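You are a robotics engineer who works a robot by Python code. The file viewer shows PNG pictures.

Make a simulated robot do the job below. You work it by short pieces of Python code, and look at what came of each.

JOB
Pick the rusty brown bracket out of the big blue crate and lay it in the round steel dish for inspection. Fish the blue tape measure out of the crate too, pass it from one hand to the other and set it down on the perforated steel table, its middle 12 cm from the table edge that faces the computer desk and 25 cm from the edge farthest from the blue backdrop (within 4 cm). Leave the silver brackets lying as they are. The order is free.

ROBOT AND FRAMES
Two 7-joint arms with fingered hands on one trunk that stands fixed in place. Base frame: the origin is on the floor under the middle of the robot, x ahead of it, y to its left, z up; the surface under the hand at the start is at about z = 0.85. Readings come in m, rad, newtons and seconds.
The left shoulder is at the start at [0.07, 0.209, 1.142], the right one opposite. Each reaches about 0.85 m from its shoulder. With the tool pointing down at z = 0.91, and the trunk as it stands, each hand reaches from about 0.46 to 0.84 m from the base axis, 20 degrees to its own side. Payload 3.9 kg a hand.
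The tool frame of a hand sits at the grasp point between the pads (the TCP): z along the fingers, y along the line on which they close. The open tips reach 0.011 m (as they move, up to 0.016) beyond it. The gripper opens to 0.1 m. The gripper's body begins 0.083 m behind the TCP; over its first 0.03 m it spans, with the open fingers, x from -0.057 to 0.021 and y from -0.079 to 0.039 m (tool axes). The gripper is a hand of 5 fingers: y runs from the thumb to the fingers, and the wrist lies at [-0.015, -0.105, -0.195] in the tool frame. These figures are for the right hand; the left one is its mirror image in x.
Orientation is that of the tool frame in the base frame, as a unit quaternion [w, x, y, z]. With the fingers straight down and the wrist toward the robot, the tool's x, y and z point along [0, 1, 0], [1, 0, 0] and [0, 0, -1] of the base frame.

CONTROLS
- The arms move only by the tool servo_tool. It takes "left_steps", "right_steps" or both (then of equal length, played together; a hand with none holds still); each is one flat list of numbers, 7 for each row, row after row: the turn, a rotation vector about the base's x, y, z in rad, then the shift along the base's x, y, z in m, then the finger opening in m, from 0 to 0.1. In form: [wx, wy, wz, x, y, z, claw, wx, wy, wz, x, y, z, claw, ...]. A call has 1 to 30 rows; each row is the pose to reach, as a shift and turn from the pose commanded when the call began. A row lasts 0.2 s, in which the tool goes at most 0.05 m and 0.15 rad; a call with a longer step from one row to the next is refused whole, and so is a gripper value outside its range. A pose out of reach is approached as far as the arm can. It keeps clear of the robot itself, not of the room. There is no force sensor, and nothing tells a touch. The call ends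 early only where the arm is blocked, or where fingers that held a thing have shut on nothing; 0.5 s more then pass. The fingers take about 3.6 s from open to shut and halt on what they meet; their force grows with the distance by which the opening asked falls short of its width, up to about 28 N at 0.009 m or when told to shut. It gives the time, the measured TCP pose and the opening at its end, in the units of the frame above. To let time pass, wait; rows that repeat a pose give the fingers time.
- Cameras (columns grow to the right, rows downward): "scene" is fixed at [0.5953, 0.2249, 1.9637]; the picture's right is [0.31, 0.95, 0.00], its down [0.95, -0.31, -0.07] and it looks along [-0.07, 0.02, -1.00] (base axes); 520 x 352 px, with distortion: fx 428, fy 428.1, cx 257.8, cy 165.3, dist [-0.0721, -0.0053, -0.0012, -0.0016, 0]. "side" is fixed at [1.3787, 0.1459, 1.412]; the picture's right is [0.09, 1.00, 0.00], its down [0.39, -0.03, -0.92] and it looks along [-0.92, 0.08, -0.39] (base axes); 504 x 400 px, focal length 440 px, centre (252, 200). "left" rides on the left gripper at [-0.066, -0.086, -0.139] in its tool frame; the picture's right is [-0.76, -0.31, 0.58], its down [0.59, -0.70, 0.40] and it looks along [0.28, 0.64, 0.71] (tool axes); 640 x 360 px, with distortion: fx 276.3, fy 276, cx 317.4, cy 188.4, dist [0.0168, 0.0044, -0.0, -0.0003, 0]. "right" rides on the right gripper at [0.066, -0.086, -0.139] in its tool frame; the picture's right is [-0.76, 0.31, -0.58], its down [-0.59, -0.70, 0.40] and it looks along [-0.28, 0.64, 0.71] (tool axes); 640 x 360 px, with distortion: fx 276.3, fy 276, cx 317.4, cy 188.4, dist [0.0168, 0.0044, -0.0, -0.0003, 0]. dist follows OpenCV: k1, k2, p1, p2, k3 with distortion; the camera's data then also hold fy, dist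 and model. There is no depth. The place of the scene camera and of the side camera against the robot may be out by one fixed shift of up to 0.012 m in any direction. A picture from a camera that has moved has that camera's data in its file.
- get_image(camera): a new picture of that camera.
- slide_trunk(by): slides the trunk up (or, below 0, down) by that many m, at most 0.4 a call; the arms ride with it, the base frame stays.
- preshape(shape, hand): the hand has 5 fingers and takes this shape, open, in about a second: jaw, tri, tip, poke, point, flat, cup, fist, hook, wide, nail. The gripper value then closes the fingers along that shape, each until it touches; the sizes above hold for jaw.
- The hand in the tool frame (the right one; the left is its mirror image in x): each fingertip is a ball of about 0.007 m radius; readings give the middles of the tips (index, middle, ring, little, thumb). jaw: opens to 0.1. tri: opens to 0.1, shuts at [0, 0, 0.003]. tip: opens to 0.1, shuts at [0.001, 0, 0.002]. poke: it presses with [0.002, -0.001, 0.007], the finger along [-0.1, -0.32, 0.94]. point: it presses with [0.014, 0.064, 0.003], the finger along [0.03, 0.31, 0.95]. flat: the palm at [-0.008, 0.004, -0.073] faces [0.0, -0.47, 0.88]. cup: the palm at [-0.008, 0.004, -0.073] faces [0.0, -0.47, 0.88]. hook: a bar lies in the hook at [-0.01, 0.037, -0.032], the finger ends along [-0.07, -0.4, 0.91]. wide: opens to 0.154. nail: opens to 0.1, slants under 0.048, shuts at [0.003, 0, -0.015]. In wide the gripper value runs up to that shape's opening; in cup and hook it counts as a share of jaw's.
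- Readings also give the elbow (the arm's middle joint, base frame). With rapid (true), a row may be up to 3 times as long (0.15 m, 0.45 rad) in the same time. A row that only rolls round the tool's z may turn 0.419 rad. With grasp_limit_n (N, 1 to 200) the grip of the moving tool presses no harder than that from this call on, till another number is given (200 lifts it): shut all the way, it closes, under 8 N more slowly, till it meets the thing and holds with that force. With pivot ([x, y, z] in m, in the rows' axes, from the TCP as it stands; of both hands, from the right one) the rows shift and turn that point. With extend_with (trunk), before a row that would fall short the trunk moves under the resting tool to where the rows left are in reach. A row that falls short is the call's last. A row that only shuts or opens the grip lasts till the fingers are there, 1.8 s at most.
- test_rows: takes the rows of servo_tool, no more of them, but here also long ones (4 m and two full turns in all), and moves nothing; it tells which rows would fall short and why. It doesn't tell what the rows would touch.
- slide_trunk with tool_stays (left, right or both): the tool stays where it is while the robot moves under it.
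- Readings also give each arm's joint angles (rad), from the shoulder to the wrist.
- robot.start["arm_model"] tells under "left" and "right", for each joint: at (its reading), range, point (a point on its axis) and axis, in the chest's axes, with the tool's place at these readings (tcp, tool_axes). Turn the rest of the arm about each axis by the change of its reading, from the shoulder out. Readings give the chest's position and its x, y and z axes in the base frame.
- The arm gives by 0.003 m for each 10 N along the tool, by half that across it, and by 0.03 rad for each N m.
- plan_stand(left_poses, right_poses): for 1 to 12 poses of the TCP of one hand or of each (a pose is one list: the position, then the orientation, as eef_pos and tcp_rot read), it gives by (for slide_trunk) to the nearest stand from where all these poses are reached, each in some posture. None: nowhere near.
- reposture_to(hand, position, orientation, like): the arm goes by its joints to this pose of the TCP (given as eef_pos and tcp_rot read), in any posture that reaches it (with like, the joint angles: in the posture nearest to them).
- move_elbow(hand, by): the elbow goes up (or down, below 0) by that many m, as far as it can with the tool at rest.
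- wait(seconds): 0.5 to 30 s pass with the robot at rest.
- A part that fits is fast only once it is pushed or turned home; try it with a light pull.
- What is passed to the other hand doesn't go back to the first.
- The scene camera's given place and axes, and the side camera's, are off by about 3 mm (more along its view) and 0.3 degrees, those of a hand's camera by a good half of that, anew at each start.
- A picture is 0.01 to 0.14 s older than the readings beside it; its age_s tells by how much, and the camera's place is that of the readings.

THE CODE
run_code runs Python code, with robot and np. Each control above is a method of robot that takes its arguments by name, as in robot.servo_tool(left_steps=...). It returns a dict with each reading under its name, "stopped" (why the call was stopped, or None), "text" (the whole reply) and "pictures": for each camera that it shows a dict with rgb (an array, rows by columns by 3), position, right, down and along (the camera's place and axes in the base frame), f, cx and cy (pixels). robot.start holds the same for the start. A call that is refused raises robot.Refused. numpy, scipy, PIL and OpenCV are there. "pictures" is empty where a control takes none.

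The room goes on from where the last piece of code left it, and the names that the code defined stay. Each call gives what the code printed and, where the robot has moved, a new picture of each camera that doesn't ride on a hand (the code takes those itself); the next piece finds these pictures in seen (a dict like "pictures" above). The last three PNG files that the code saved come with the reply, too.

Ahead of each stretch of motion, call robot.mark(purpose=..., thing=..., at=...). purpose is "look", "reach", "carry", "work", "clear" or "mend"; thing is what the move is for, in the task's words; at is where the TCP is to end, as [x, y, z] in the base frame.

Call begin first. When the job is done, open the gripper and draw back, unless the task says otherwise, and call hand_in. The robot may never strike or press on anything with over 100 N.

Request:
begin()

```text
The code runs in /workdir/runs/start0.
clock: 0.0
left_eef_pos: [0.4085, 0.3898, 1.2043]
left_tcp_rot: [0.0, 0.54, 0.842, 0.001]
left_opening: 0.0995
left_shape: jaw
left_fingertips: [[-0.0051, 0.0558, 0.0006], [0.0106, 0.0573, 0.0035], [0.0286, 0.0583, 0.0005], [0.0428, 0.0527, -0.0205], [0.0004, -0.0577, 0.0027]]
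left_joint angles: [2.96, 1.529, 1.0, 2.037, -0.778, -2.382, 1.702]
left_elbow: [0.0912, 0.5007, 1.1741]
right_eef_pos: [0.4875, -0.0007, 1.2224]
right_tcp_rot: [0.001, 0.541, 0.841, -0.001]
right_opening: 0.0999
right_shape: jaw
right_fingertips: [[0.0063, 0.055, -0.0003], [-0.0112, 0.0562, 0.0036], [-0.0269, 0.0568, 0.0007], [-0.0433, 0.0528, -0.0209], [-0.0001, -0.0581, 0.0025]]
right_joint angles: [1.691, 0.414, 2.264, 1.719, 0.41, 2.349, 3.009]
right_elbow: [0.3362, -0.3053, 1.1957]
trunk travel left (down, up): [-0.783, 0.057]
chest position: [0.0002, 0.001, 1.1414]
chest axes: [[1.0, 0.0, 0.0], [0.0, 1.0, 0.0], [0.0, 0.0, 1.0]]
at 0 s; pictures: scene, side
```

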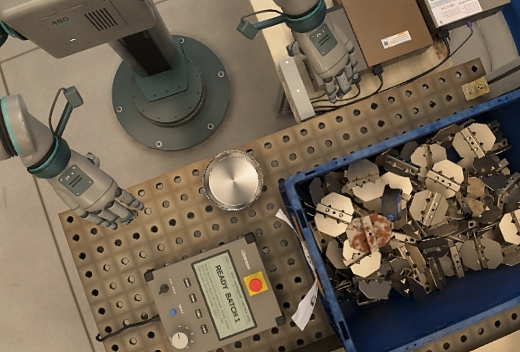

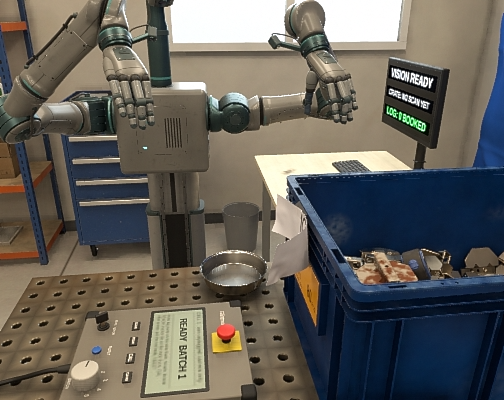

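```python
from PIL import Image
import cv2
print({k:(v if k not in('pictures',) else None) for k,v in robot.start.items()})
P={}
for c in ['scene','side','left','right']:
    r=robot.get_image(camera=c); P[c]=r['pictures'][c]
    print(c,{k:v for k,v in P[c].items() if k!='rgb'})
def save(p,name,box=None,s=2):
    im=Image.fromarray(p['rgb'])
    if box: im=im.crop(box)
    im.resize((int(im.width*s),int(im.height*s)),Image.BICUBIC).save(name)
save(P['scene'],'scene.png',s=3);save(P['side'],'side.png',s=3)
Image.fromarray(np.vstack([P['left']['rgb'],P['right']['rgb']])).resize((1280,1440),Image.BICUBIC).save('h.png')
```

```text
{'stopped': None, 'text': 'clock: 0.0\nleft_eef_pos: [0.4085, 0.3898, 1.2043]\nleft_tcp_rot: [0.0, 0.54, 0.842, 0.001]\nleft_opening: 0.0995\nleft_shape: jaw\nleft_fingertips: [[-0.0051, 0.0558, 0.0006], [0.0106, 0.0573, 0.0035], [0.0286, 0.0583, 0.0005], [0.0428, 0.0527, -0.0205], [0.0004, -0.0577, 0.0027]]\nleft_joint angles: [2.96, 1.529, 1.0, 2.037, -0.778, -2.382, 1.702]\nleft_elbow: [0.0912, 0.5007, 1.1741]\nright_eef_pos: [0.4875, -0.0007, 1.2224]\nright_tcp_rot: [0.001, 0.541, 0.841, -0.001]\nright_opening: 0.0999\nright_shape: jaw\nright_fingertips: [[0.0063, 0.055, -0.0003], [-0.0112, 0.0562, 0.0036], [-0.0269, 0.0568, 0.0007], [-0.0433, 0.0528, -0.0209], [-0.0001, -0.0581, 0.0025]]\nright_joint angles: [1.691, 0.414, 2.264, 1.719, 0.41, 2.349, 3.009]\nright_elbow: [0.3362, -0.3053, 1.1957]\ntrunk travel left (down, up): [-0.783, 0.057]\nchest position: [0.0002, 0.001, 1.1414]\nchest axes: [[1.0, 0.0, 0.0], [0.0, 1.0, 0.0], [0.0, 0.0, 1.0]]', 'clock': 0.0, 'left_eef_pos': [0.4085, 0.3898, 1.2043], 'left_tcp_rot': [0.0, 0.54, 0.842, 0.001], 'left_opening': 0.0995, 'left_shape': 'jaw', 'left_fingertips': [[-0.0051, 0.0558, 0.0006], [0.0106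, 0.0573, 0.0035], [0.0286, 0.0583, 0.0005], [0.0428, 0.0527, -0.0205], [0.0004, -0.0577, 0.0027]], 'left_joint angles': [2.96, 1.529, 1.0, 2.037, -0.778, -2.382, 1.702], 'left_elbow': [0.0912, 0.5007, 1.1741], 'right_eef_pos': [0.4875, -0.0007, 1.2224], 'right_tcp_rot': [0.001, 0.541, 0.841, -0.001], 'right_opening': 0.0999, 'right_shape': 'jaw', 'right_fingertips': [[0.0063, 0.055, -0.0003], [-0.0112, 0.0562, 0.0036], [-0.0269, 0.0568, 0.0007], [-0.0433, 0.0528, -0.0209], [-0.0001, -0.0581, 0.0025]], 'right_joint angles': [1.691, 0.414, 2.264, 1.719, 0.41, 2.349, 3.009], 'right_elbow': [0.3362, -0.3053, 1.1957], 'trunk travel left (down, up)': [-0.783, 0.057], 'chest position': [0.0002, 0.001, 1.1414], 'chest axes': [[1.0, 0.0, 0.0], [0.0, 1.0, 0.0], [0.0, 0.0, 1.0]], 'pictures': None, 'arm_model': {'left': {'at': [2.96008, 1.52873, 1.00042, 2.03645, -0.77807, -2.3822, 1.70222], 'range': [[-1.15192, 2.96706], [-0.40143, 2.56563], [-2.56563, 2.56563], [0.03491, 2.51327], [-2.86234, 2.86234], [-2.86234, 2.86234], [-3.00197, 3.00197]], 'point': [[0.07, 0.1395, 0.0], [0.07, 0.2087, 0.0], [0.0706, 0.2951, 0.0036], [0.0924, 0.4955, 0.0336], [0.1672, 0.4698, 0.1127], [0.3062, 0.3598, 0.2577], [0.3363, 0.3736, 0.2138]], 'axis': [[0.0, -1.0, 0.0], [-0.9836, 0.0, 0.1805], [-0.0076, -0.9991, -0.0413], [0.7304, 0.0227, -0.6826], [-0.6068, 0.4802, -0.6334], [-0.9445, -0.3068, -0.1173], [-0.5475, -0.2502, 0.7985]], 'slides': [False, False, False, False, False, False, False], 'tcp': [0.4081, 0.3899, 0.0628], 'tool_axes': [[-0.4156, 0.9096, 0.0], [0.9096, 0.4156, 0.0001], [0.0001, 0.0001, -1.0]]}, 'right': {'at': [1.69175, 0.41382, 2.26334, 1.71897, 0.41033, 2.34974, 3.00842], 'range': [[-1.15192, 2.96706], [-0.40143, 2.56563], [-2.56563, 2.56563], [0.03491, 2.51327], [-2.86234, 2.86234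], [-2.86234, 2.86234], [-3.00197, 3.00197]], 'point': [[0.07, -0.1395, 0.0], [0.07, -0.2088, 0.0], [0.1485, -0.2435, 0.0095], [0.3387, -0.3037, 0.0517], [0.3765, -0.2309, 0.1277], [0.3979, -0.0577, 0.276], [0.428, -0.0439, 0.2321]], 'axis': [[0.0, -1.0, 0.0], [0.1206, 0.0, -0.9927], [0.9089, -0.4022, 0.1104], [-0.3477, -0.5846, 0.733], [0.0935, 0.7563, 0.6475], [0.0005, 0.9439, -0.3302], [0.5475, 0.2503, -0.7985]], 'slides': [False, False, False, False, False, False, False], 'tcp': [0.4873, -0.0003, 0.0811], 'tool_axes': [[-0.4157, 0.9095, 0.0001], [0.9095, 0.4157, 0.0002], [0.0002, 0.0002, -1.0]]}}}
scene {'position': array([0.5953, 0.2249, 1.9637]), 'right': array([0.3144, 0.9493, 0.    ]), 'down': array([ 0.9468, -0.3136, -0.0727]), 'along': array([-0.069 ,  0.0229, -0.9974]), 'f': 428.0, 'cx': 257.8, 'cy': 165.3, 'fy': 428.1, 'dist': array([-0.0721, -0.0053, -0.0012, -0.0016,  0.    ]), 'model': 'radial', 'age_s': 0.034}
side {'position': array([1.3787, 0.1459, 1.412 ]), 'right': array([0.0884, 0.9961, 0.    ]), 'down': array([ 0.3873, -0.0344, -0.9213]), 'along': array([-0.9177,  0.0814, -0.3888]), 'f': 440.4, 'cx': 252.0, 'cy': 200.0, 'age_s': 0.041}
left {'position': array([0.3572, 0.2944, 1.3435]), 'right': array([ 0.0367, -0.8154, -0.5777]), 'down': array([-0.8845,  0.2426, -0.3985]), 'along': array([ 0.4652,  0.5256, -0.7123]), 'f': 276.3, 'cx': 317.4, 'cy': 188.4, 'fy': 276.0, 'dist': array([ 0.0168,  0.0044, -0.    , -0.0003,  0.    ]), 'model': 'radial', 'age_s': 0.049}
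right {'position': array([0.3825, 0.0235, 1.3611]), 'right': array([ 0.5926, -0.5615,  0.5775]), 'down': array([-0.3955, -0.8275, -0.3987]), 'along': array([ 0.7017,  0.0079, -0.7124]), 'f': 276.3, 'cx': 317.4, 'cy': 188.4, 'fy': 276.0, 'dist': array([ 0.0168,  0.0044, -0.    , -0.0003,  0.    ]), 'model': 'radial', 'age_s': 0.046}
at 0 s; pictures: scene.png, side.png, h.png
```

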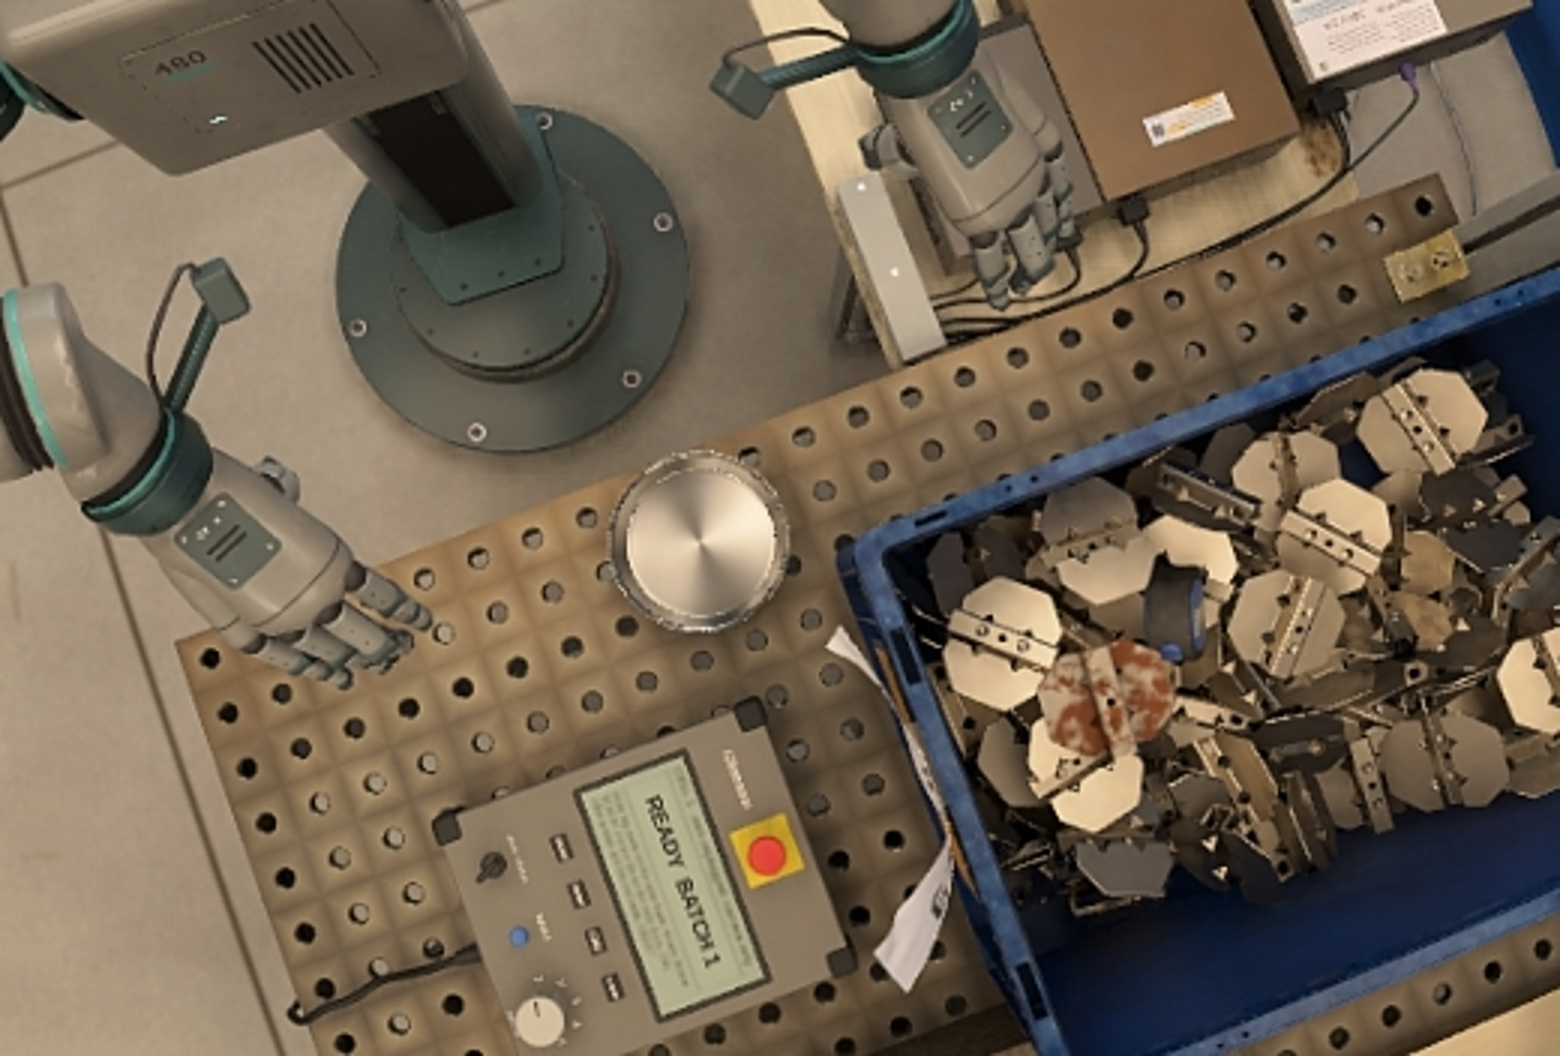

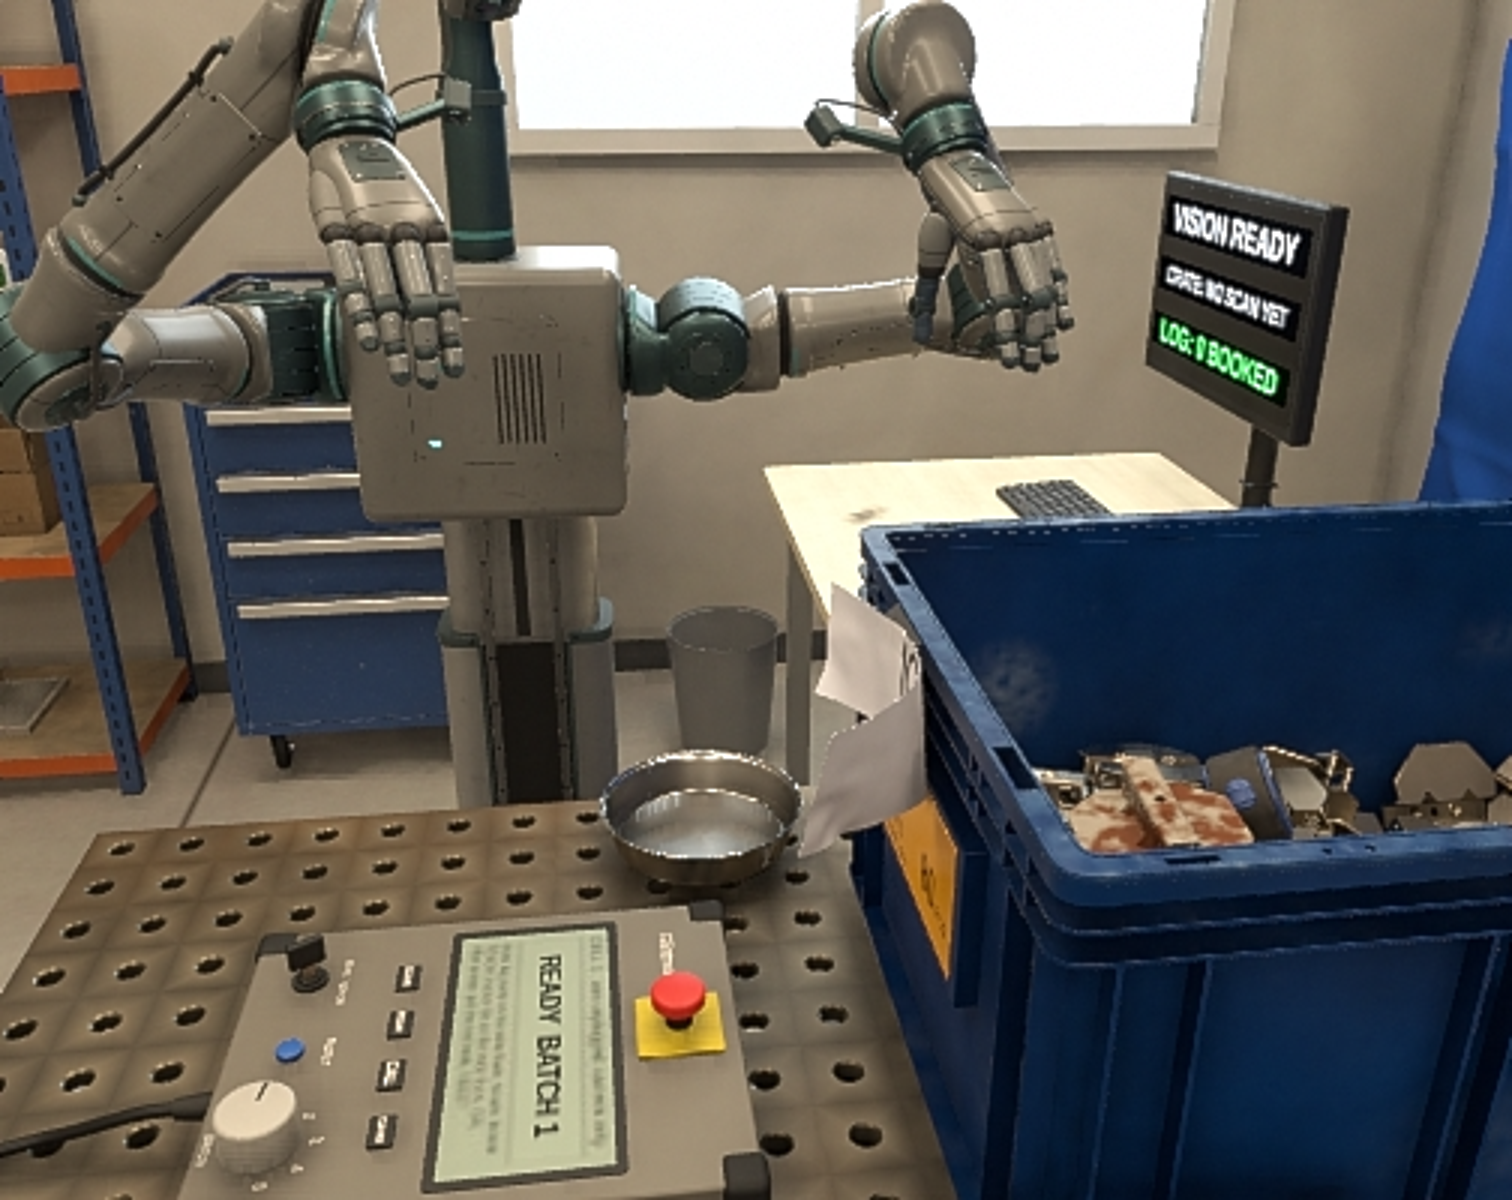

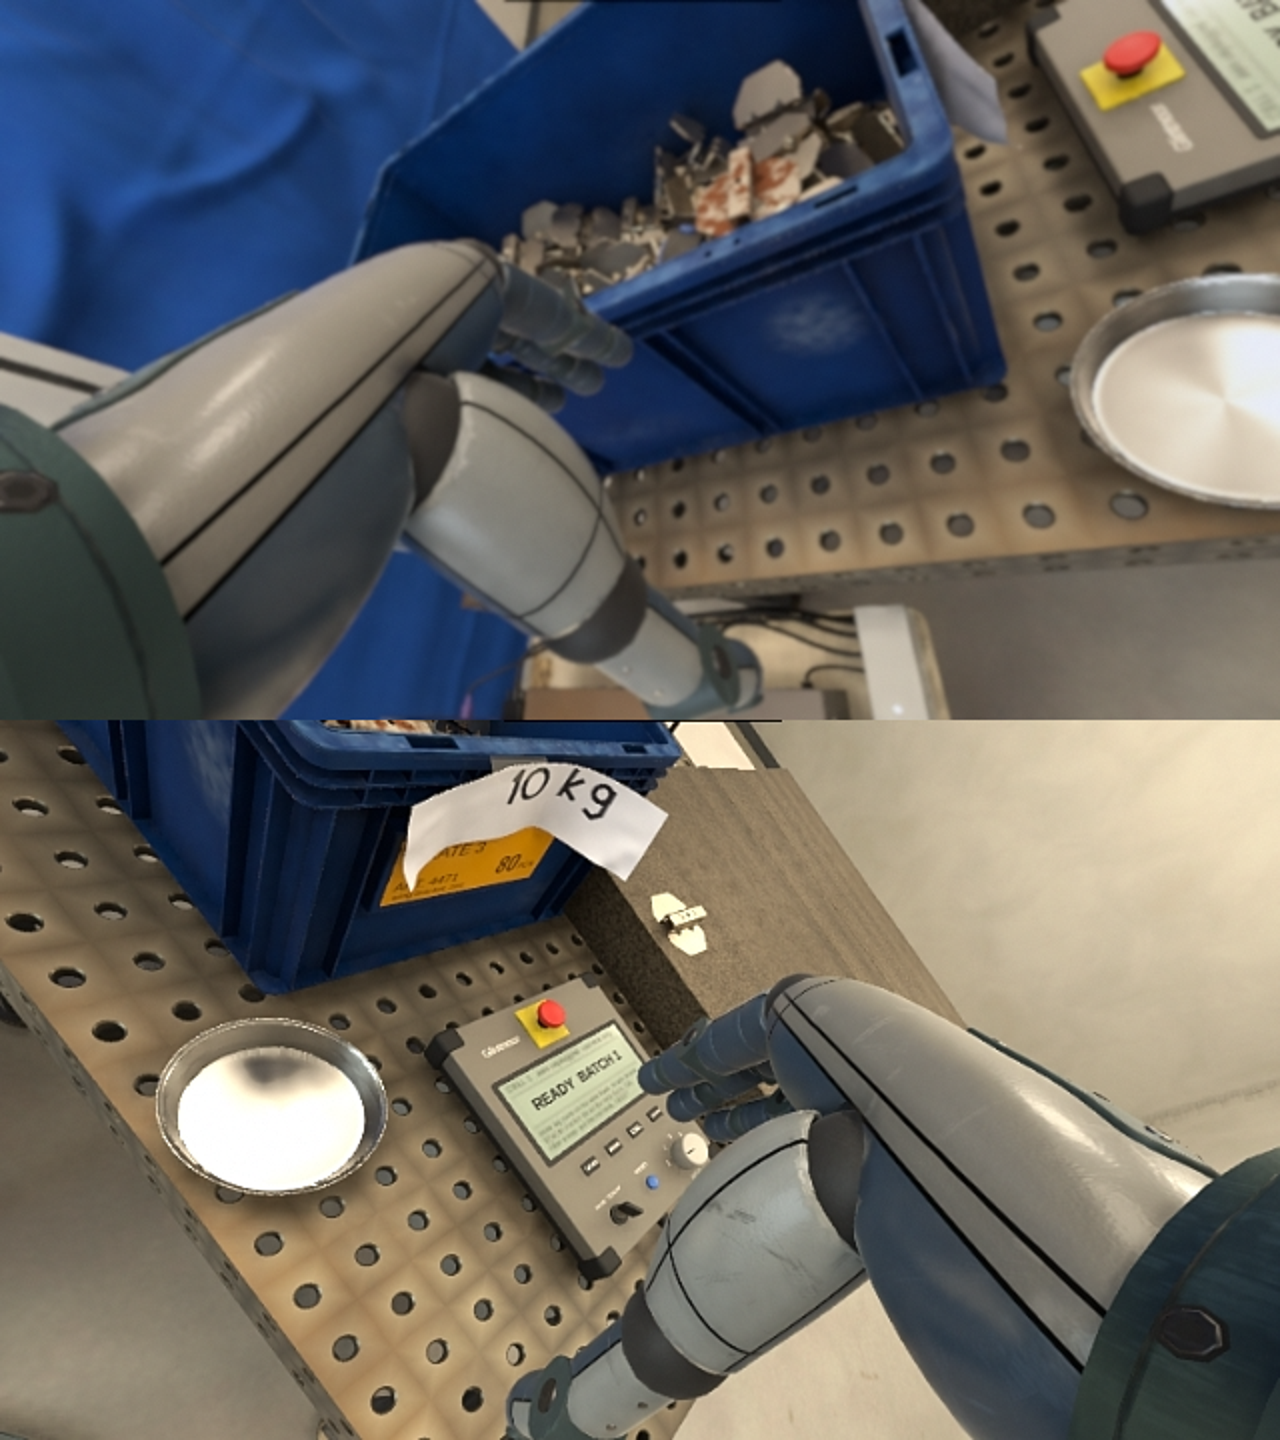

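```python
from scipy.spatial.transform import Rotation as R
from PIL import ImageDraw
def avg(c,n=8):
    ps=[robot.get_image(camera=c)['pictures'][c] for i in range(n)]
    p=dict(ps[-1]); p['rgb']=np.mean([q['rgb'].astype(float) for q in ps],0).round().astype(np.uint8); return p
def KD(p):
    return np.array([[p['f'],0,p['cx']],[0,p.get('fy',p['f']),p['cy']],[0,0,1.]]), np.array(p.get('dist',np.zeros(5)),float)
def CM(p):
    M=np.array([p['right'],p['down'],p['along']]).T
    u,s,v=np.linalg.svd(M); return u@v
def ray(p,u,v):
    K,D=KD(p); x=cv2.undistortPoints(np.array([[[u,v]]],float),K,D)[0,0]
    d=CM(p)@np.array([x[0],x[1],1]); return np.array(p['position']),d/np.linalg.norm(d)
def onz(p,u,v,z):
    o,d=ray(p,u,v); return o+d*(z-o[2])/d[2]
def proj(p,X):
    K,D=KD(p); X=(np.atleast_2d(X)-p['position'])@CM(p)
    return cv2.projectPoints(X.astype(float),np.zeros(3),np.zeros(3),K,D)[0][:,0]
def tri(*obs):
    A=np.zeros((3,3));b=np.zeros(3);rs=[ray(*o) for o in obs]
    for o,d in rs:
        M=np.eye(3)-np.outer(d,d);A+=M;b+=M@o
    X=np.linalg.solve(A,b)
    return X.round(4),[round(float(np.linalg.norm(np.cross(X-o,d))),4) for o,d in rs]
def zoom(p,name,box,s=10,step=10,gamma=1,pts=None,lines=None):
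    a=(255*(p['rgb']/255.)**gamma).astype(np.uint8)
    im=Image.fromarray(a).crop(box); im=im.resize((int(im.width*s),int(im.height*s)),Image.BICUBIC)
    d=ImageDraw.Draw(im)
    f=lambda u,v:((u-box[0]+.5)*s,(v-box[1]+.5)*s)
    for u in range(-(-box[0]//step)*step,box[2],step):
        x=f(u,0)[0]; d.line([x,0,x,8],fill='yellow'); d.text((x+2,8),str(u),fill='yellow')
        for v in range(-(-box[1]//step)*step,box[3],step):
            y=f(u,v)[1]; d.ellipse([x-1,y-1,x+1,y+1],fill='lime')
    for v in range(-(-box[1]//step)*step,box[3],step):
        y=f(0,v)[1]; d.line([0,y,8,y],fill='yellow'); d.text((10,y-4),str(v),fill='yellow')
    if pts is not None:
        for u,v in proj(p,np.array(pts)):
            x,y=f(u,v); d.ellipse([x-4,y-4,x+4,y+4],outline='red',width=2)
    if lines is not None:
        for L in lines:
            d.line([f(u,v) for u,v in proj(p,np.array(L))],fill='cyan',width=1)
    im.save(name); return im
P0={c:avg(c) for c in ['scene','side','left','right']}
zoom(P0['scene'],'a.png',(320,165,430,275),11,gamma=.75)
zoom(P0['side'],'b.png',(340,230,460,300),12,gamma=.75)
zoom(P0['left'],'c.png',(310,50,430,150),11,gamma=.8)
print(robot.get_image(camera='side')['text'])
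```

```text
taken
at 0 s; pictures: a.png, b.png, c.png
```

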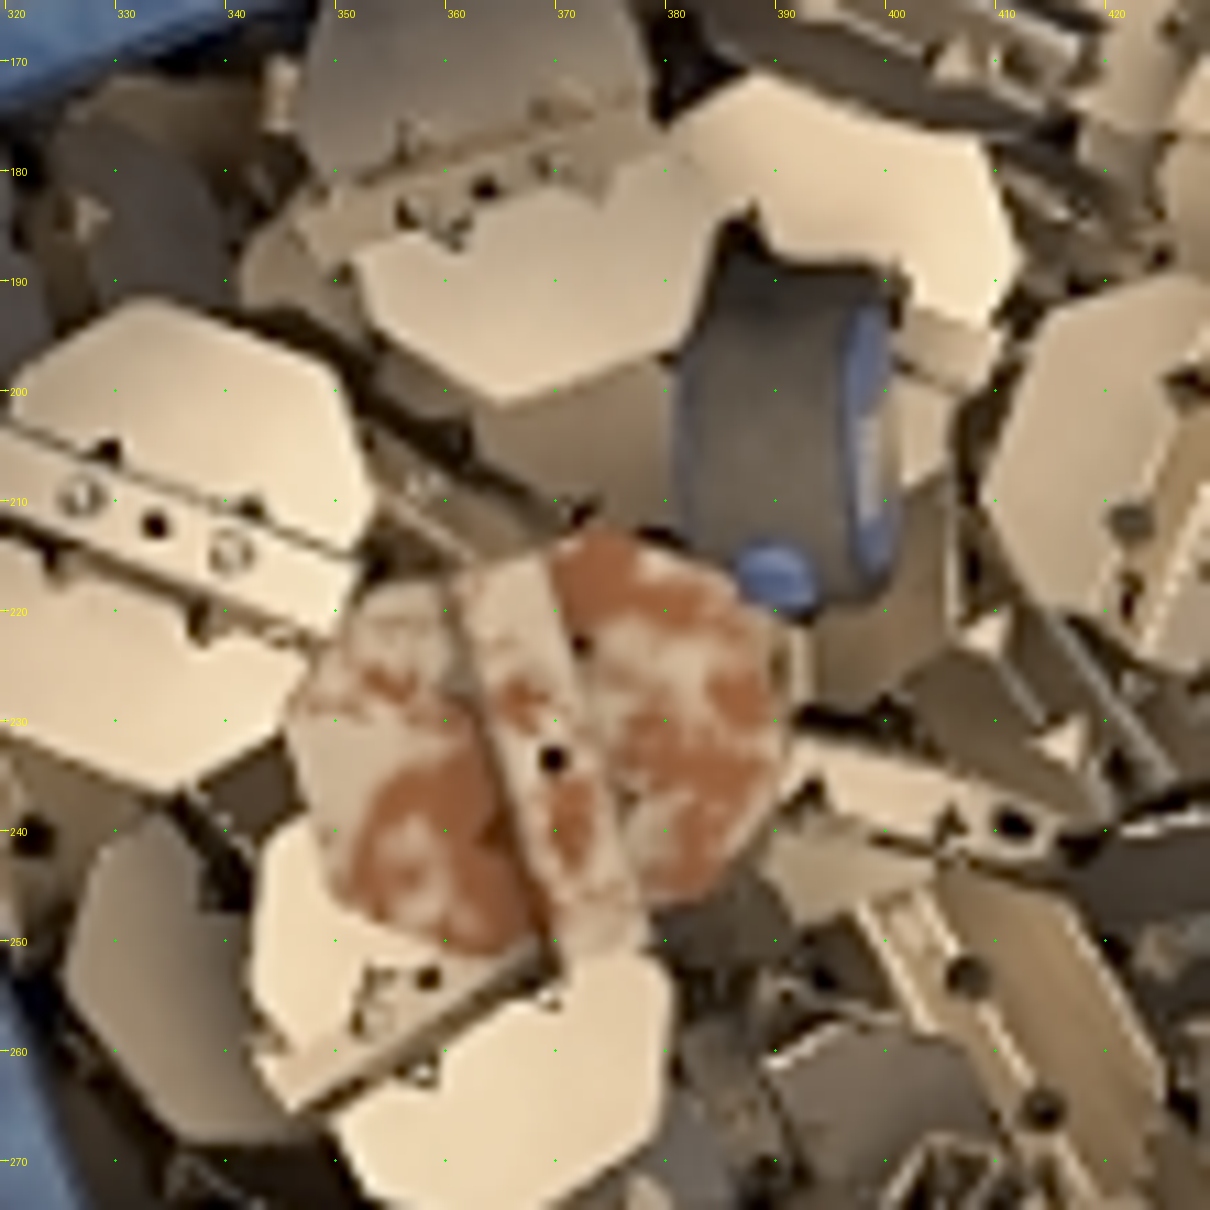

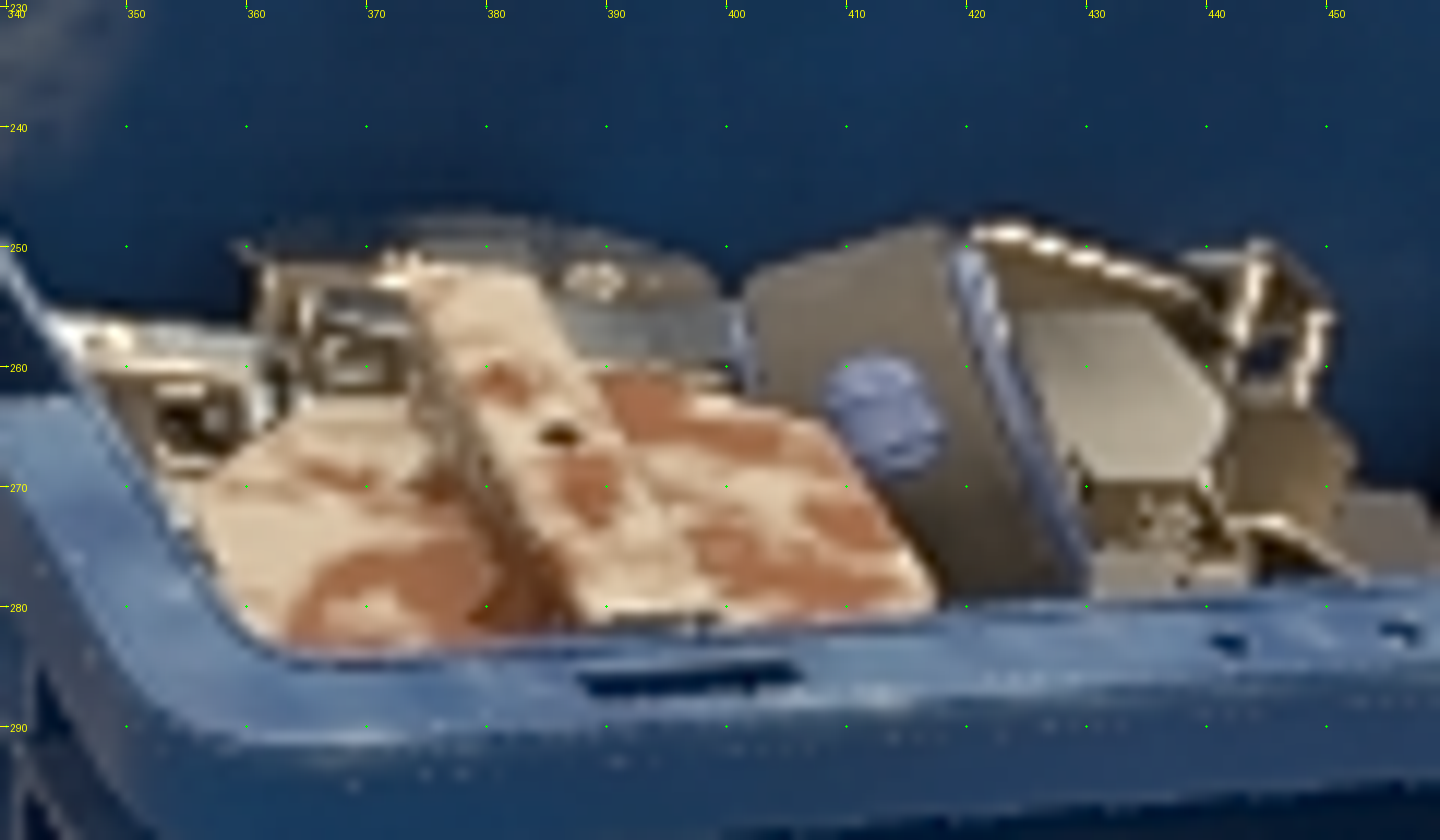

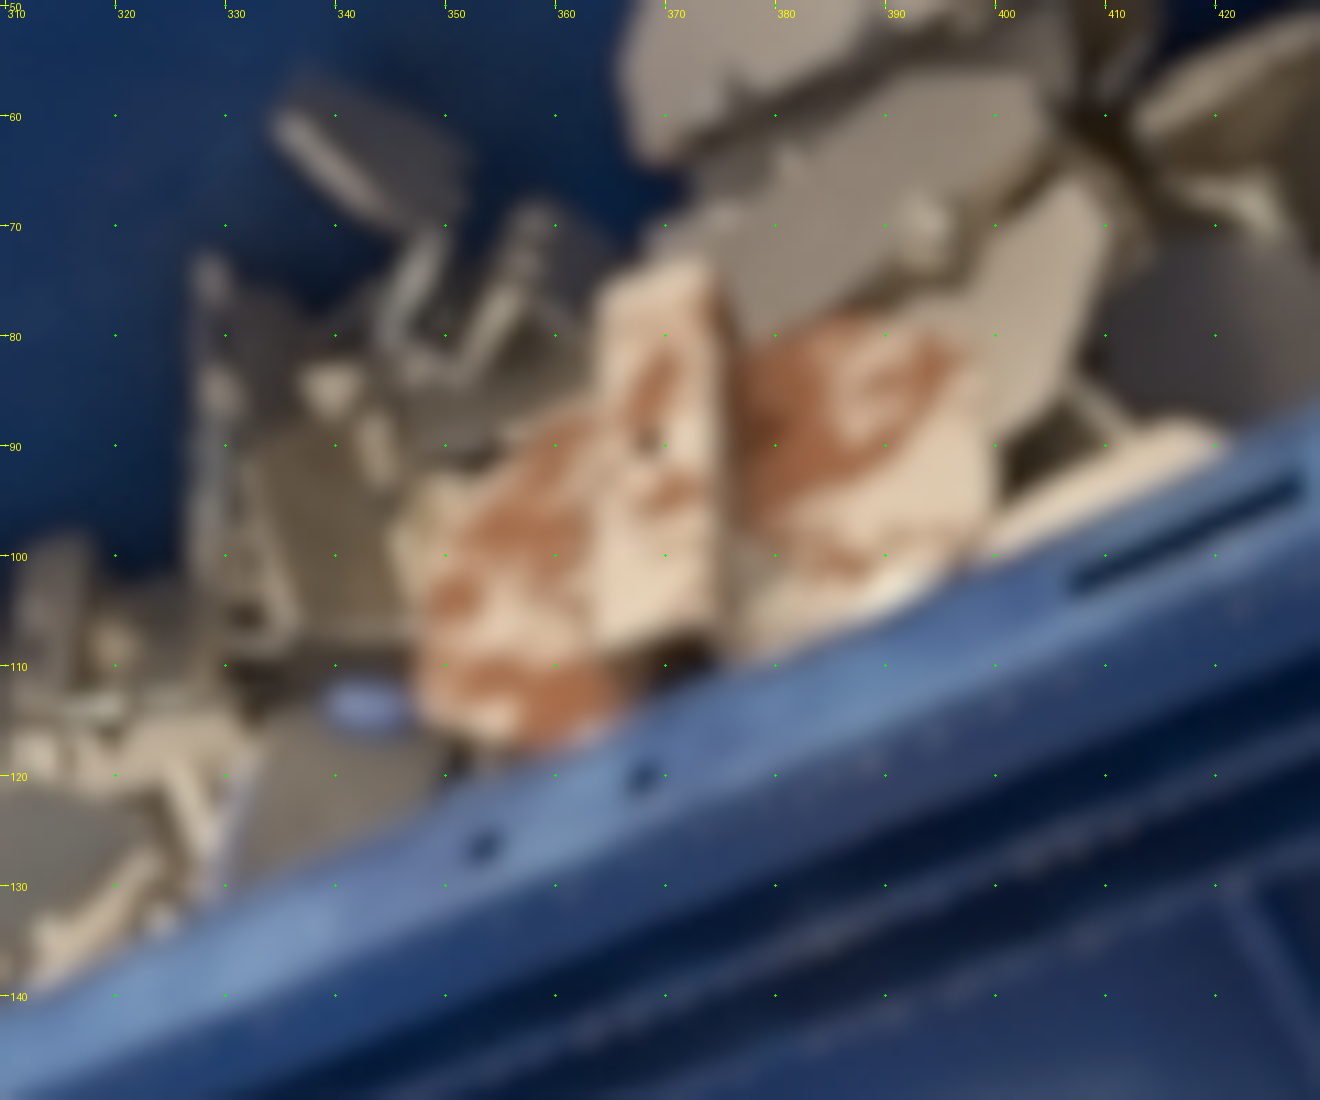

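```python
S,D,L,Rr=P0['scene'],P0['side'],P0['left'],P0['right']
print('hole',tri((S,369.8,233.5),(D,386,265.7)),tri((S,369.8,233.5),(D,386,265.7),(L,368.5,89.7)))
print('btn',tri((S,389.8,216.8),(D,413.3,264)),tri((S,389.8,216.8),(D,413.3,264),(L,342.5,113.7)))
print('near-right',tri((S,361,217),(D,373,252)),tri((S,361,217),(D,373,252),(L,374,106.5)))
print('near-left',tri((S,369,214.5),(D,383.5,252)),tri((S,369,214.5),(D,383.5,252),(L,363.5,108.5)))
print('far-right',tri((S,370.5,252),(D,388,280.5)),tri((S,370.5,252),(D,388,280.5),(L,373.5,73)))
print('far-left',tri((S,378.5,250),(D,399.5,280.3)),tri((S,378.5,250),(D,399.5,280.3),(L,364,76)))
zoom(S,'a.png',(40,120,320,352),5,20)
zoom(D,'b.png',(0,230,300,400),5,20)
zoom(Rr,'c.png',(0,0,400,360),3.5,20)
```

```text
hole (array([0.751 , 0.4332, 1.0156]), [0.0014, 0.0014]) (array([0.7482, 0.4353, 1.0114]), [0.0039, 0.0026, 0.0034])
btn (array([0.7322, 0.4912, 1.0045]), [0.0011, 0.0011]) (array([0.7294, 0.4939, 1.001 ]), [0.0037, 0.0023, 0.0035])
near-right (array([0.7097, 0.425 , 1.0195]), [0.0019, 0.0019]) (array([0.7051, 0.4276, 1.0129]), [0.0059, 0.0037, 0.0051])
near-left (array([0.7103, 0.444 , 1.0188]), [0.0018, 0.0018]) (array([0.7071, 0.446 , 1.0143]), [0.0043, 0.0028, 0.0035])
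far-right (array([0.7907, 0.422 , 1.0123]), [0.0015, 0.0015]) (array([0.7879, 0.4245, 1.0078]), [0.0041, 0.0029, 0.0037])
far-left (array([0.7923, 0.4405, 1.0127]), [0.0013, 0.0013]) (array([0.7899, 0.4428, 1.009 ]), [0.0035, 0.0025, 0.0032])
at 0 s; pictures: a.png, b.png, c.png
```

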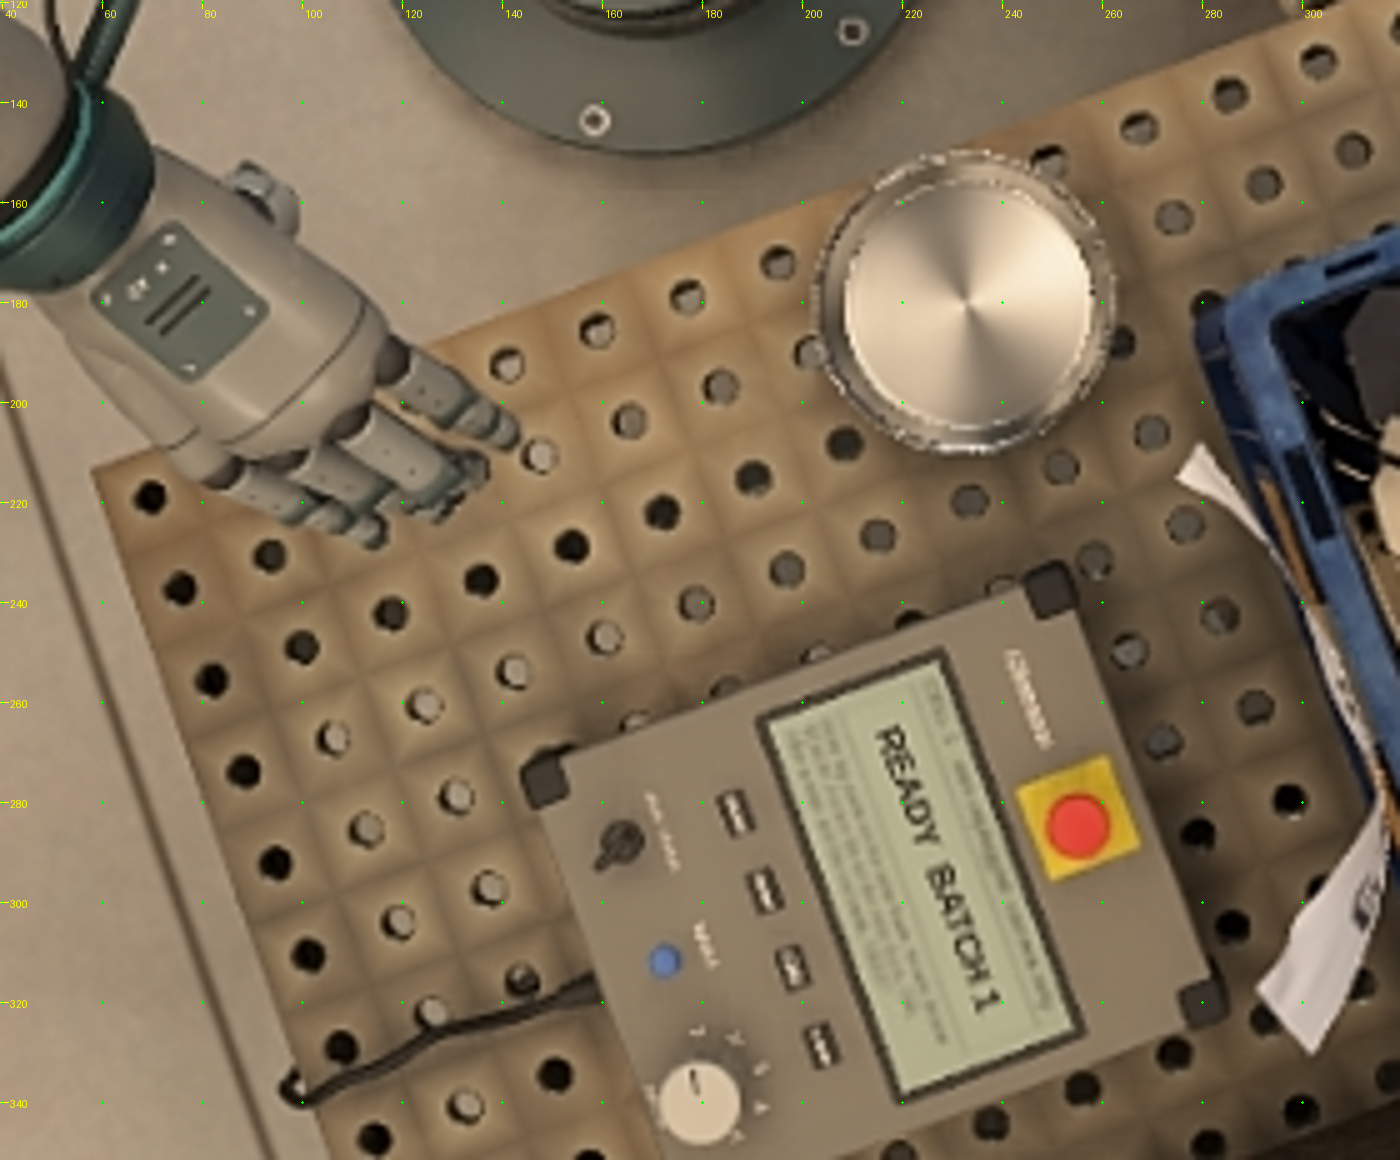

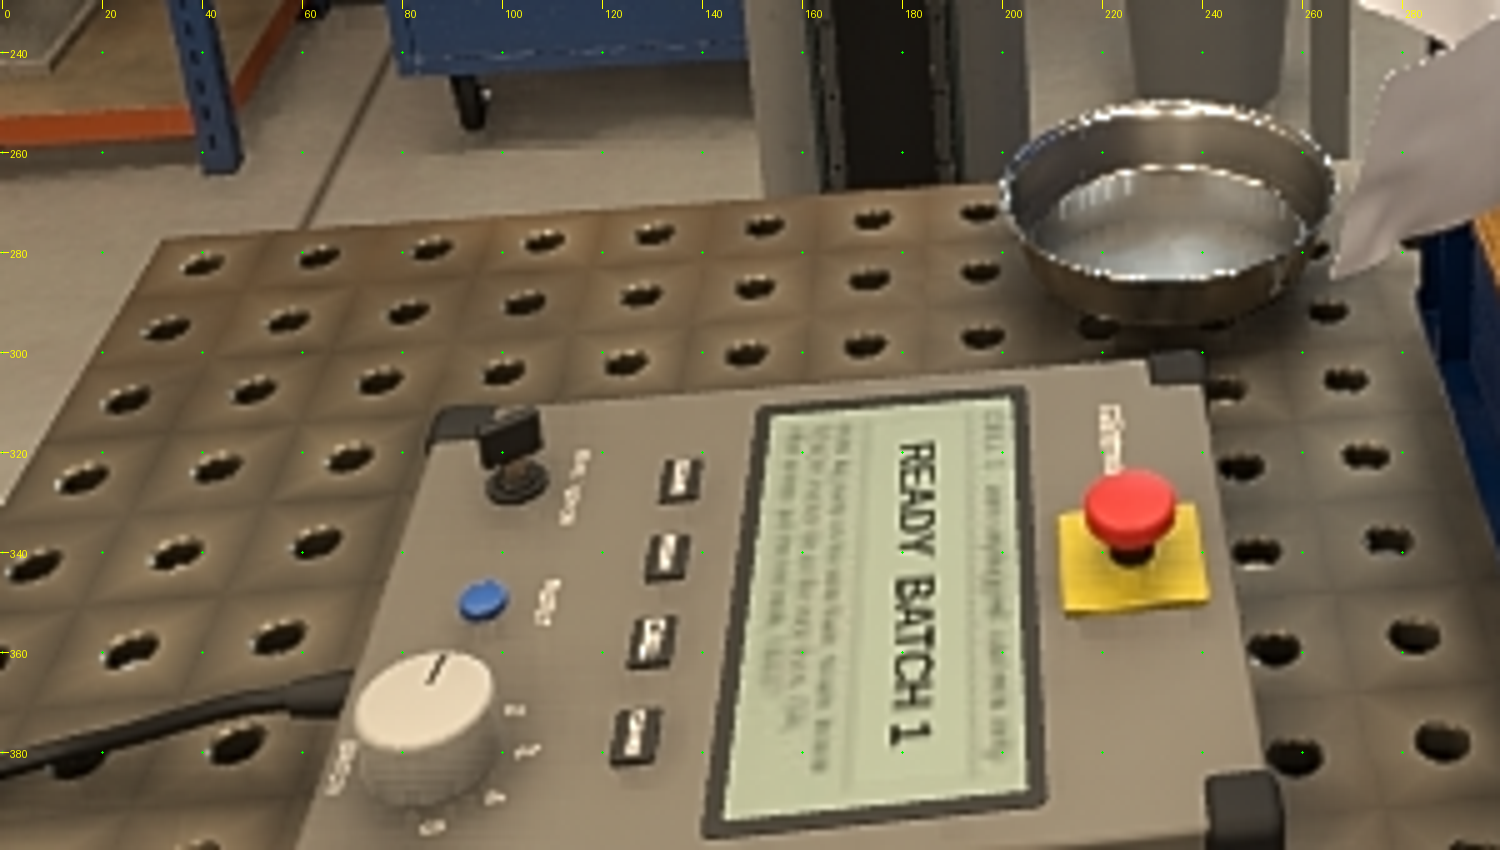

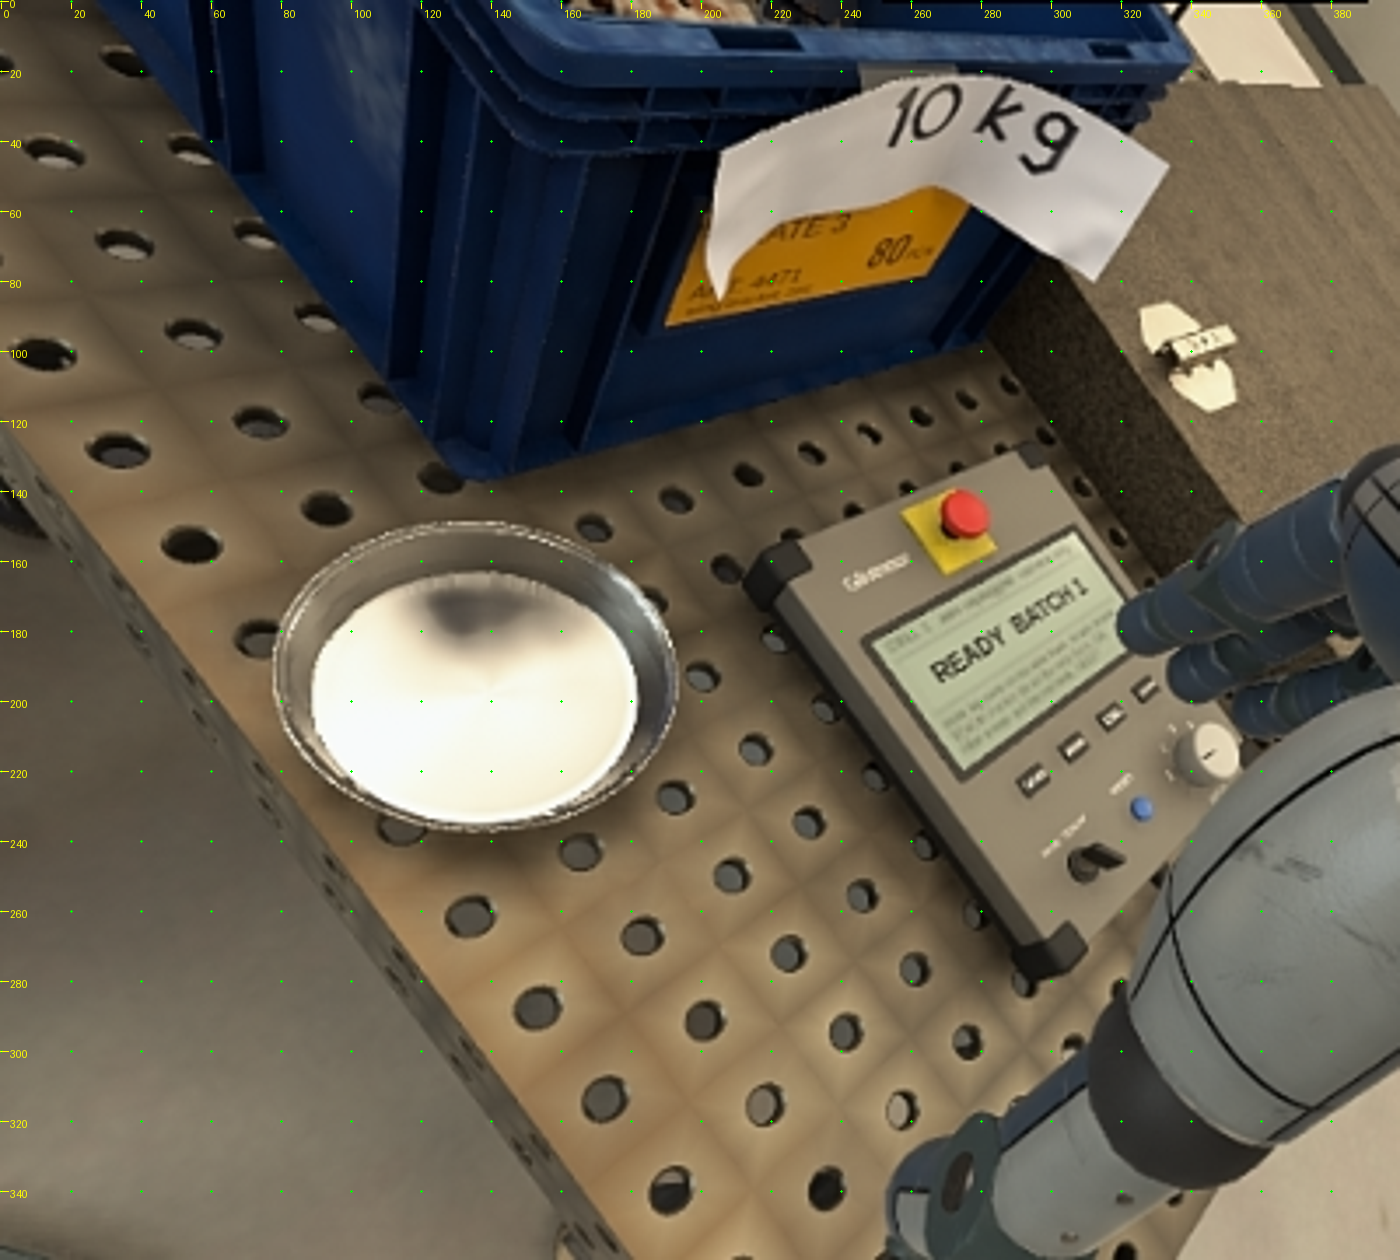

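```python
from scipy.optimize import least_squares
hs={'scene':[(69.5,219),(75.6,237.2),(82,255.5),(88.4,273.8),(94.8,292.2),(101.3,310.6),(107.8,329),(114.4,347.3),(141,192.5),(159,185.6),(177,178.8),(195,172),(267.4,145),(285.5,138.3),(303.3,131.8),(99.8,248.8),(117.8,242.2),(135.8,235.5),(153.9,228.7),(172,221.8),(190.2,215),(208.6,208.2),(279,286.2),(297.3,279.2),(286,304.6),(274.2,330.2),(256,337.2),(1423/3-.5,205/3-.5),(1347/3-.5,293/3-.5),(1142/3-.5,370/3-.5),(1122/3-.5,318/3-.5)],
'side':[(40,282.5),(63.3,280.9),(86,279.4),(108.5,277.8),(130.5,276.3),(152.4,274.8),(174,273.4),(195.4,272),(33,295.3),(25,309.5),(16,325.3),(6.4,342.7),(148.8,300.4),(172.7,298.6),(196,297),(265,291.7),(268.6,305.5),(272.5,320.8),(277.2,337.7),(282.3,356.8),(288,377.7)],
'right':[(u/3.5-.5,v/3.5-.5) for u,v in [(470,916),(538,1007),(604,1099),(671,1190),(580,852),(643,935),(704,1020),(765,1104),(826,1188),(675,797),(732,875),(789,953),(846,1031),(902,1110),(703,677),(756,749),(809,822),(862,895),(915,969),(967,1042),(192,544),(119,451),(44,354),(327,509),(260,422),(193,333),(124,244),(54,153),(676,500),(748,475),(811,452),(869,433)]],
'left':[(u/2-.5,v/2-.5) for u,v in [(1129,505),(1040,516),(960,524),(891,533),(830,540),(774,547),(725,553),(681,558),(1015,450),(942,462),(878,474),(820,484),(768,494),(722,503),(1047,321),(1027,271),(1101,247),(1008,228),(1077,204),(990,188)]]}
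for c in hs:
    print(c,[tuple(onz(P0[c],u,v,.85)[:2].round(3).tolist()) for u,v in hs[c]])
print(tri((S,69.5,219),(D,40,282.5)),tri((S,208.6,208.2),(D,196,297)))
```

```text
scene [(0.497, -0.263), (0.548, -0.261), (0.598, -0.259), (0.649, -0.257), (0.699, -0.255), (0.75, -0.253), (0.8, -0.252), (0.85, -0.25), (0.49, -0.061), (0.488, -0.011), (0.486, 0.039), (0.483, 0.089), (0.476, 0.291), (0.474, 0.342), (0.472, 0.392), (0.596, -0.208), (0.594, -0.158), (0.592, -0.108), (0.59, -0.057), (0.588, -0.007), (0.586, 0.043), (0.584, 0.094), (0.832, 0.204), (0.83, 0.255), (0.882, 0.207), (0.935, 0.157), (0.937, 0.107), (0.451, 0.893), (0.506, 0.795), (0.513, 0.594), (0.464, 0.592)]
side [(0.49, -0.259), (0.488, -0.208), (0.486, -0.158), (0.484, -0.108), (0.482, -0.058), (0.48, -0.008), (0.478, 0.042), (0.477, 0.092), (0.54, -0.257), (0.59, -0.255), (0.641, -0.253), (0.691, -0.251), (0.581, -0.004), (0.579, 0.046), (0.577, 0.096), (0.571, 0.246), (0.621, 0.248), (0.671, 0.25), (0.721, 0.252), (0.772, 0.254), (0.821, 0.256)]
right [(0.472, 0.092), (0.474, 0.043), (0.475, -0.007), (0.477, -0.057), (0.521, 0.094), (0.523, 0.045), (0.525, -0.005), (0.526, -0.055), (0.528, -0.104), (0.571, 0.096), (0.573, 0.046), (0.575, -0.003), (0.576, -0.053), (0.578, -0.103), (0.619, 0.146), (0.621, 0.098), (0.622, 0.048), (0.624, -0.001), (0.626, -0.052), (0.627, -0.101), (0.465, 0.291), (0.463, 0.34), (0.462, 0.39), (0.515, 0.293), (0.513, 0.342), (0.511, 0.392), (0.509, 0.441), (0.508, 0.491), (0.665, 0.248), (0.715, 0.25), (0.765, 0.253), (0.815, 0.254)]
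left [(0.469, 0.243), (0.467, 0.293), (0.466, 0.343), (0.463, 0.393), (0.462, 0.443), (0.46, 0.494), (0.458, 0.544), (0.457, 0.593), (0.517, 0.295), (0.516, 0.346), (0.514, 0.395), (0.512, 0.446), (0.509, 0.496), (0.507, 0.545), (0.619, 0.249), (0.67, 0.25), (0.673, 0.201), (0.72, 0.253), (0.721, 0.204), (0.77, 0.255)]
(array([ 0.4975, -0.2578,  0.8554]), [0.0022, 0.0022]) (array([0.5841, 0.0955, 0.8548]), [0.0007, 0.0007])
at 0 s; pictures: none, as the robot has not moved
```

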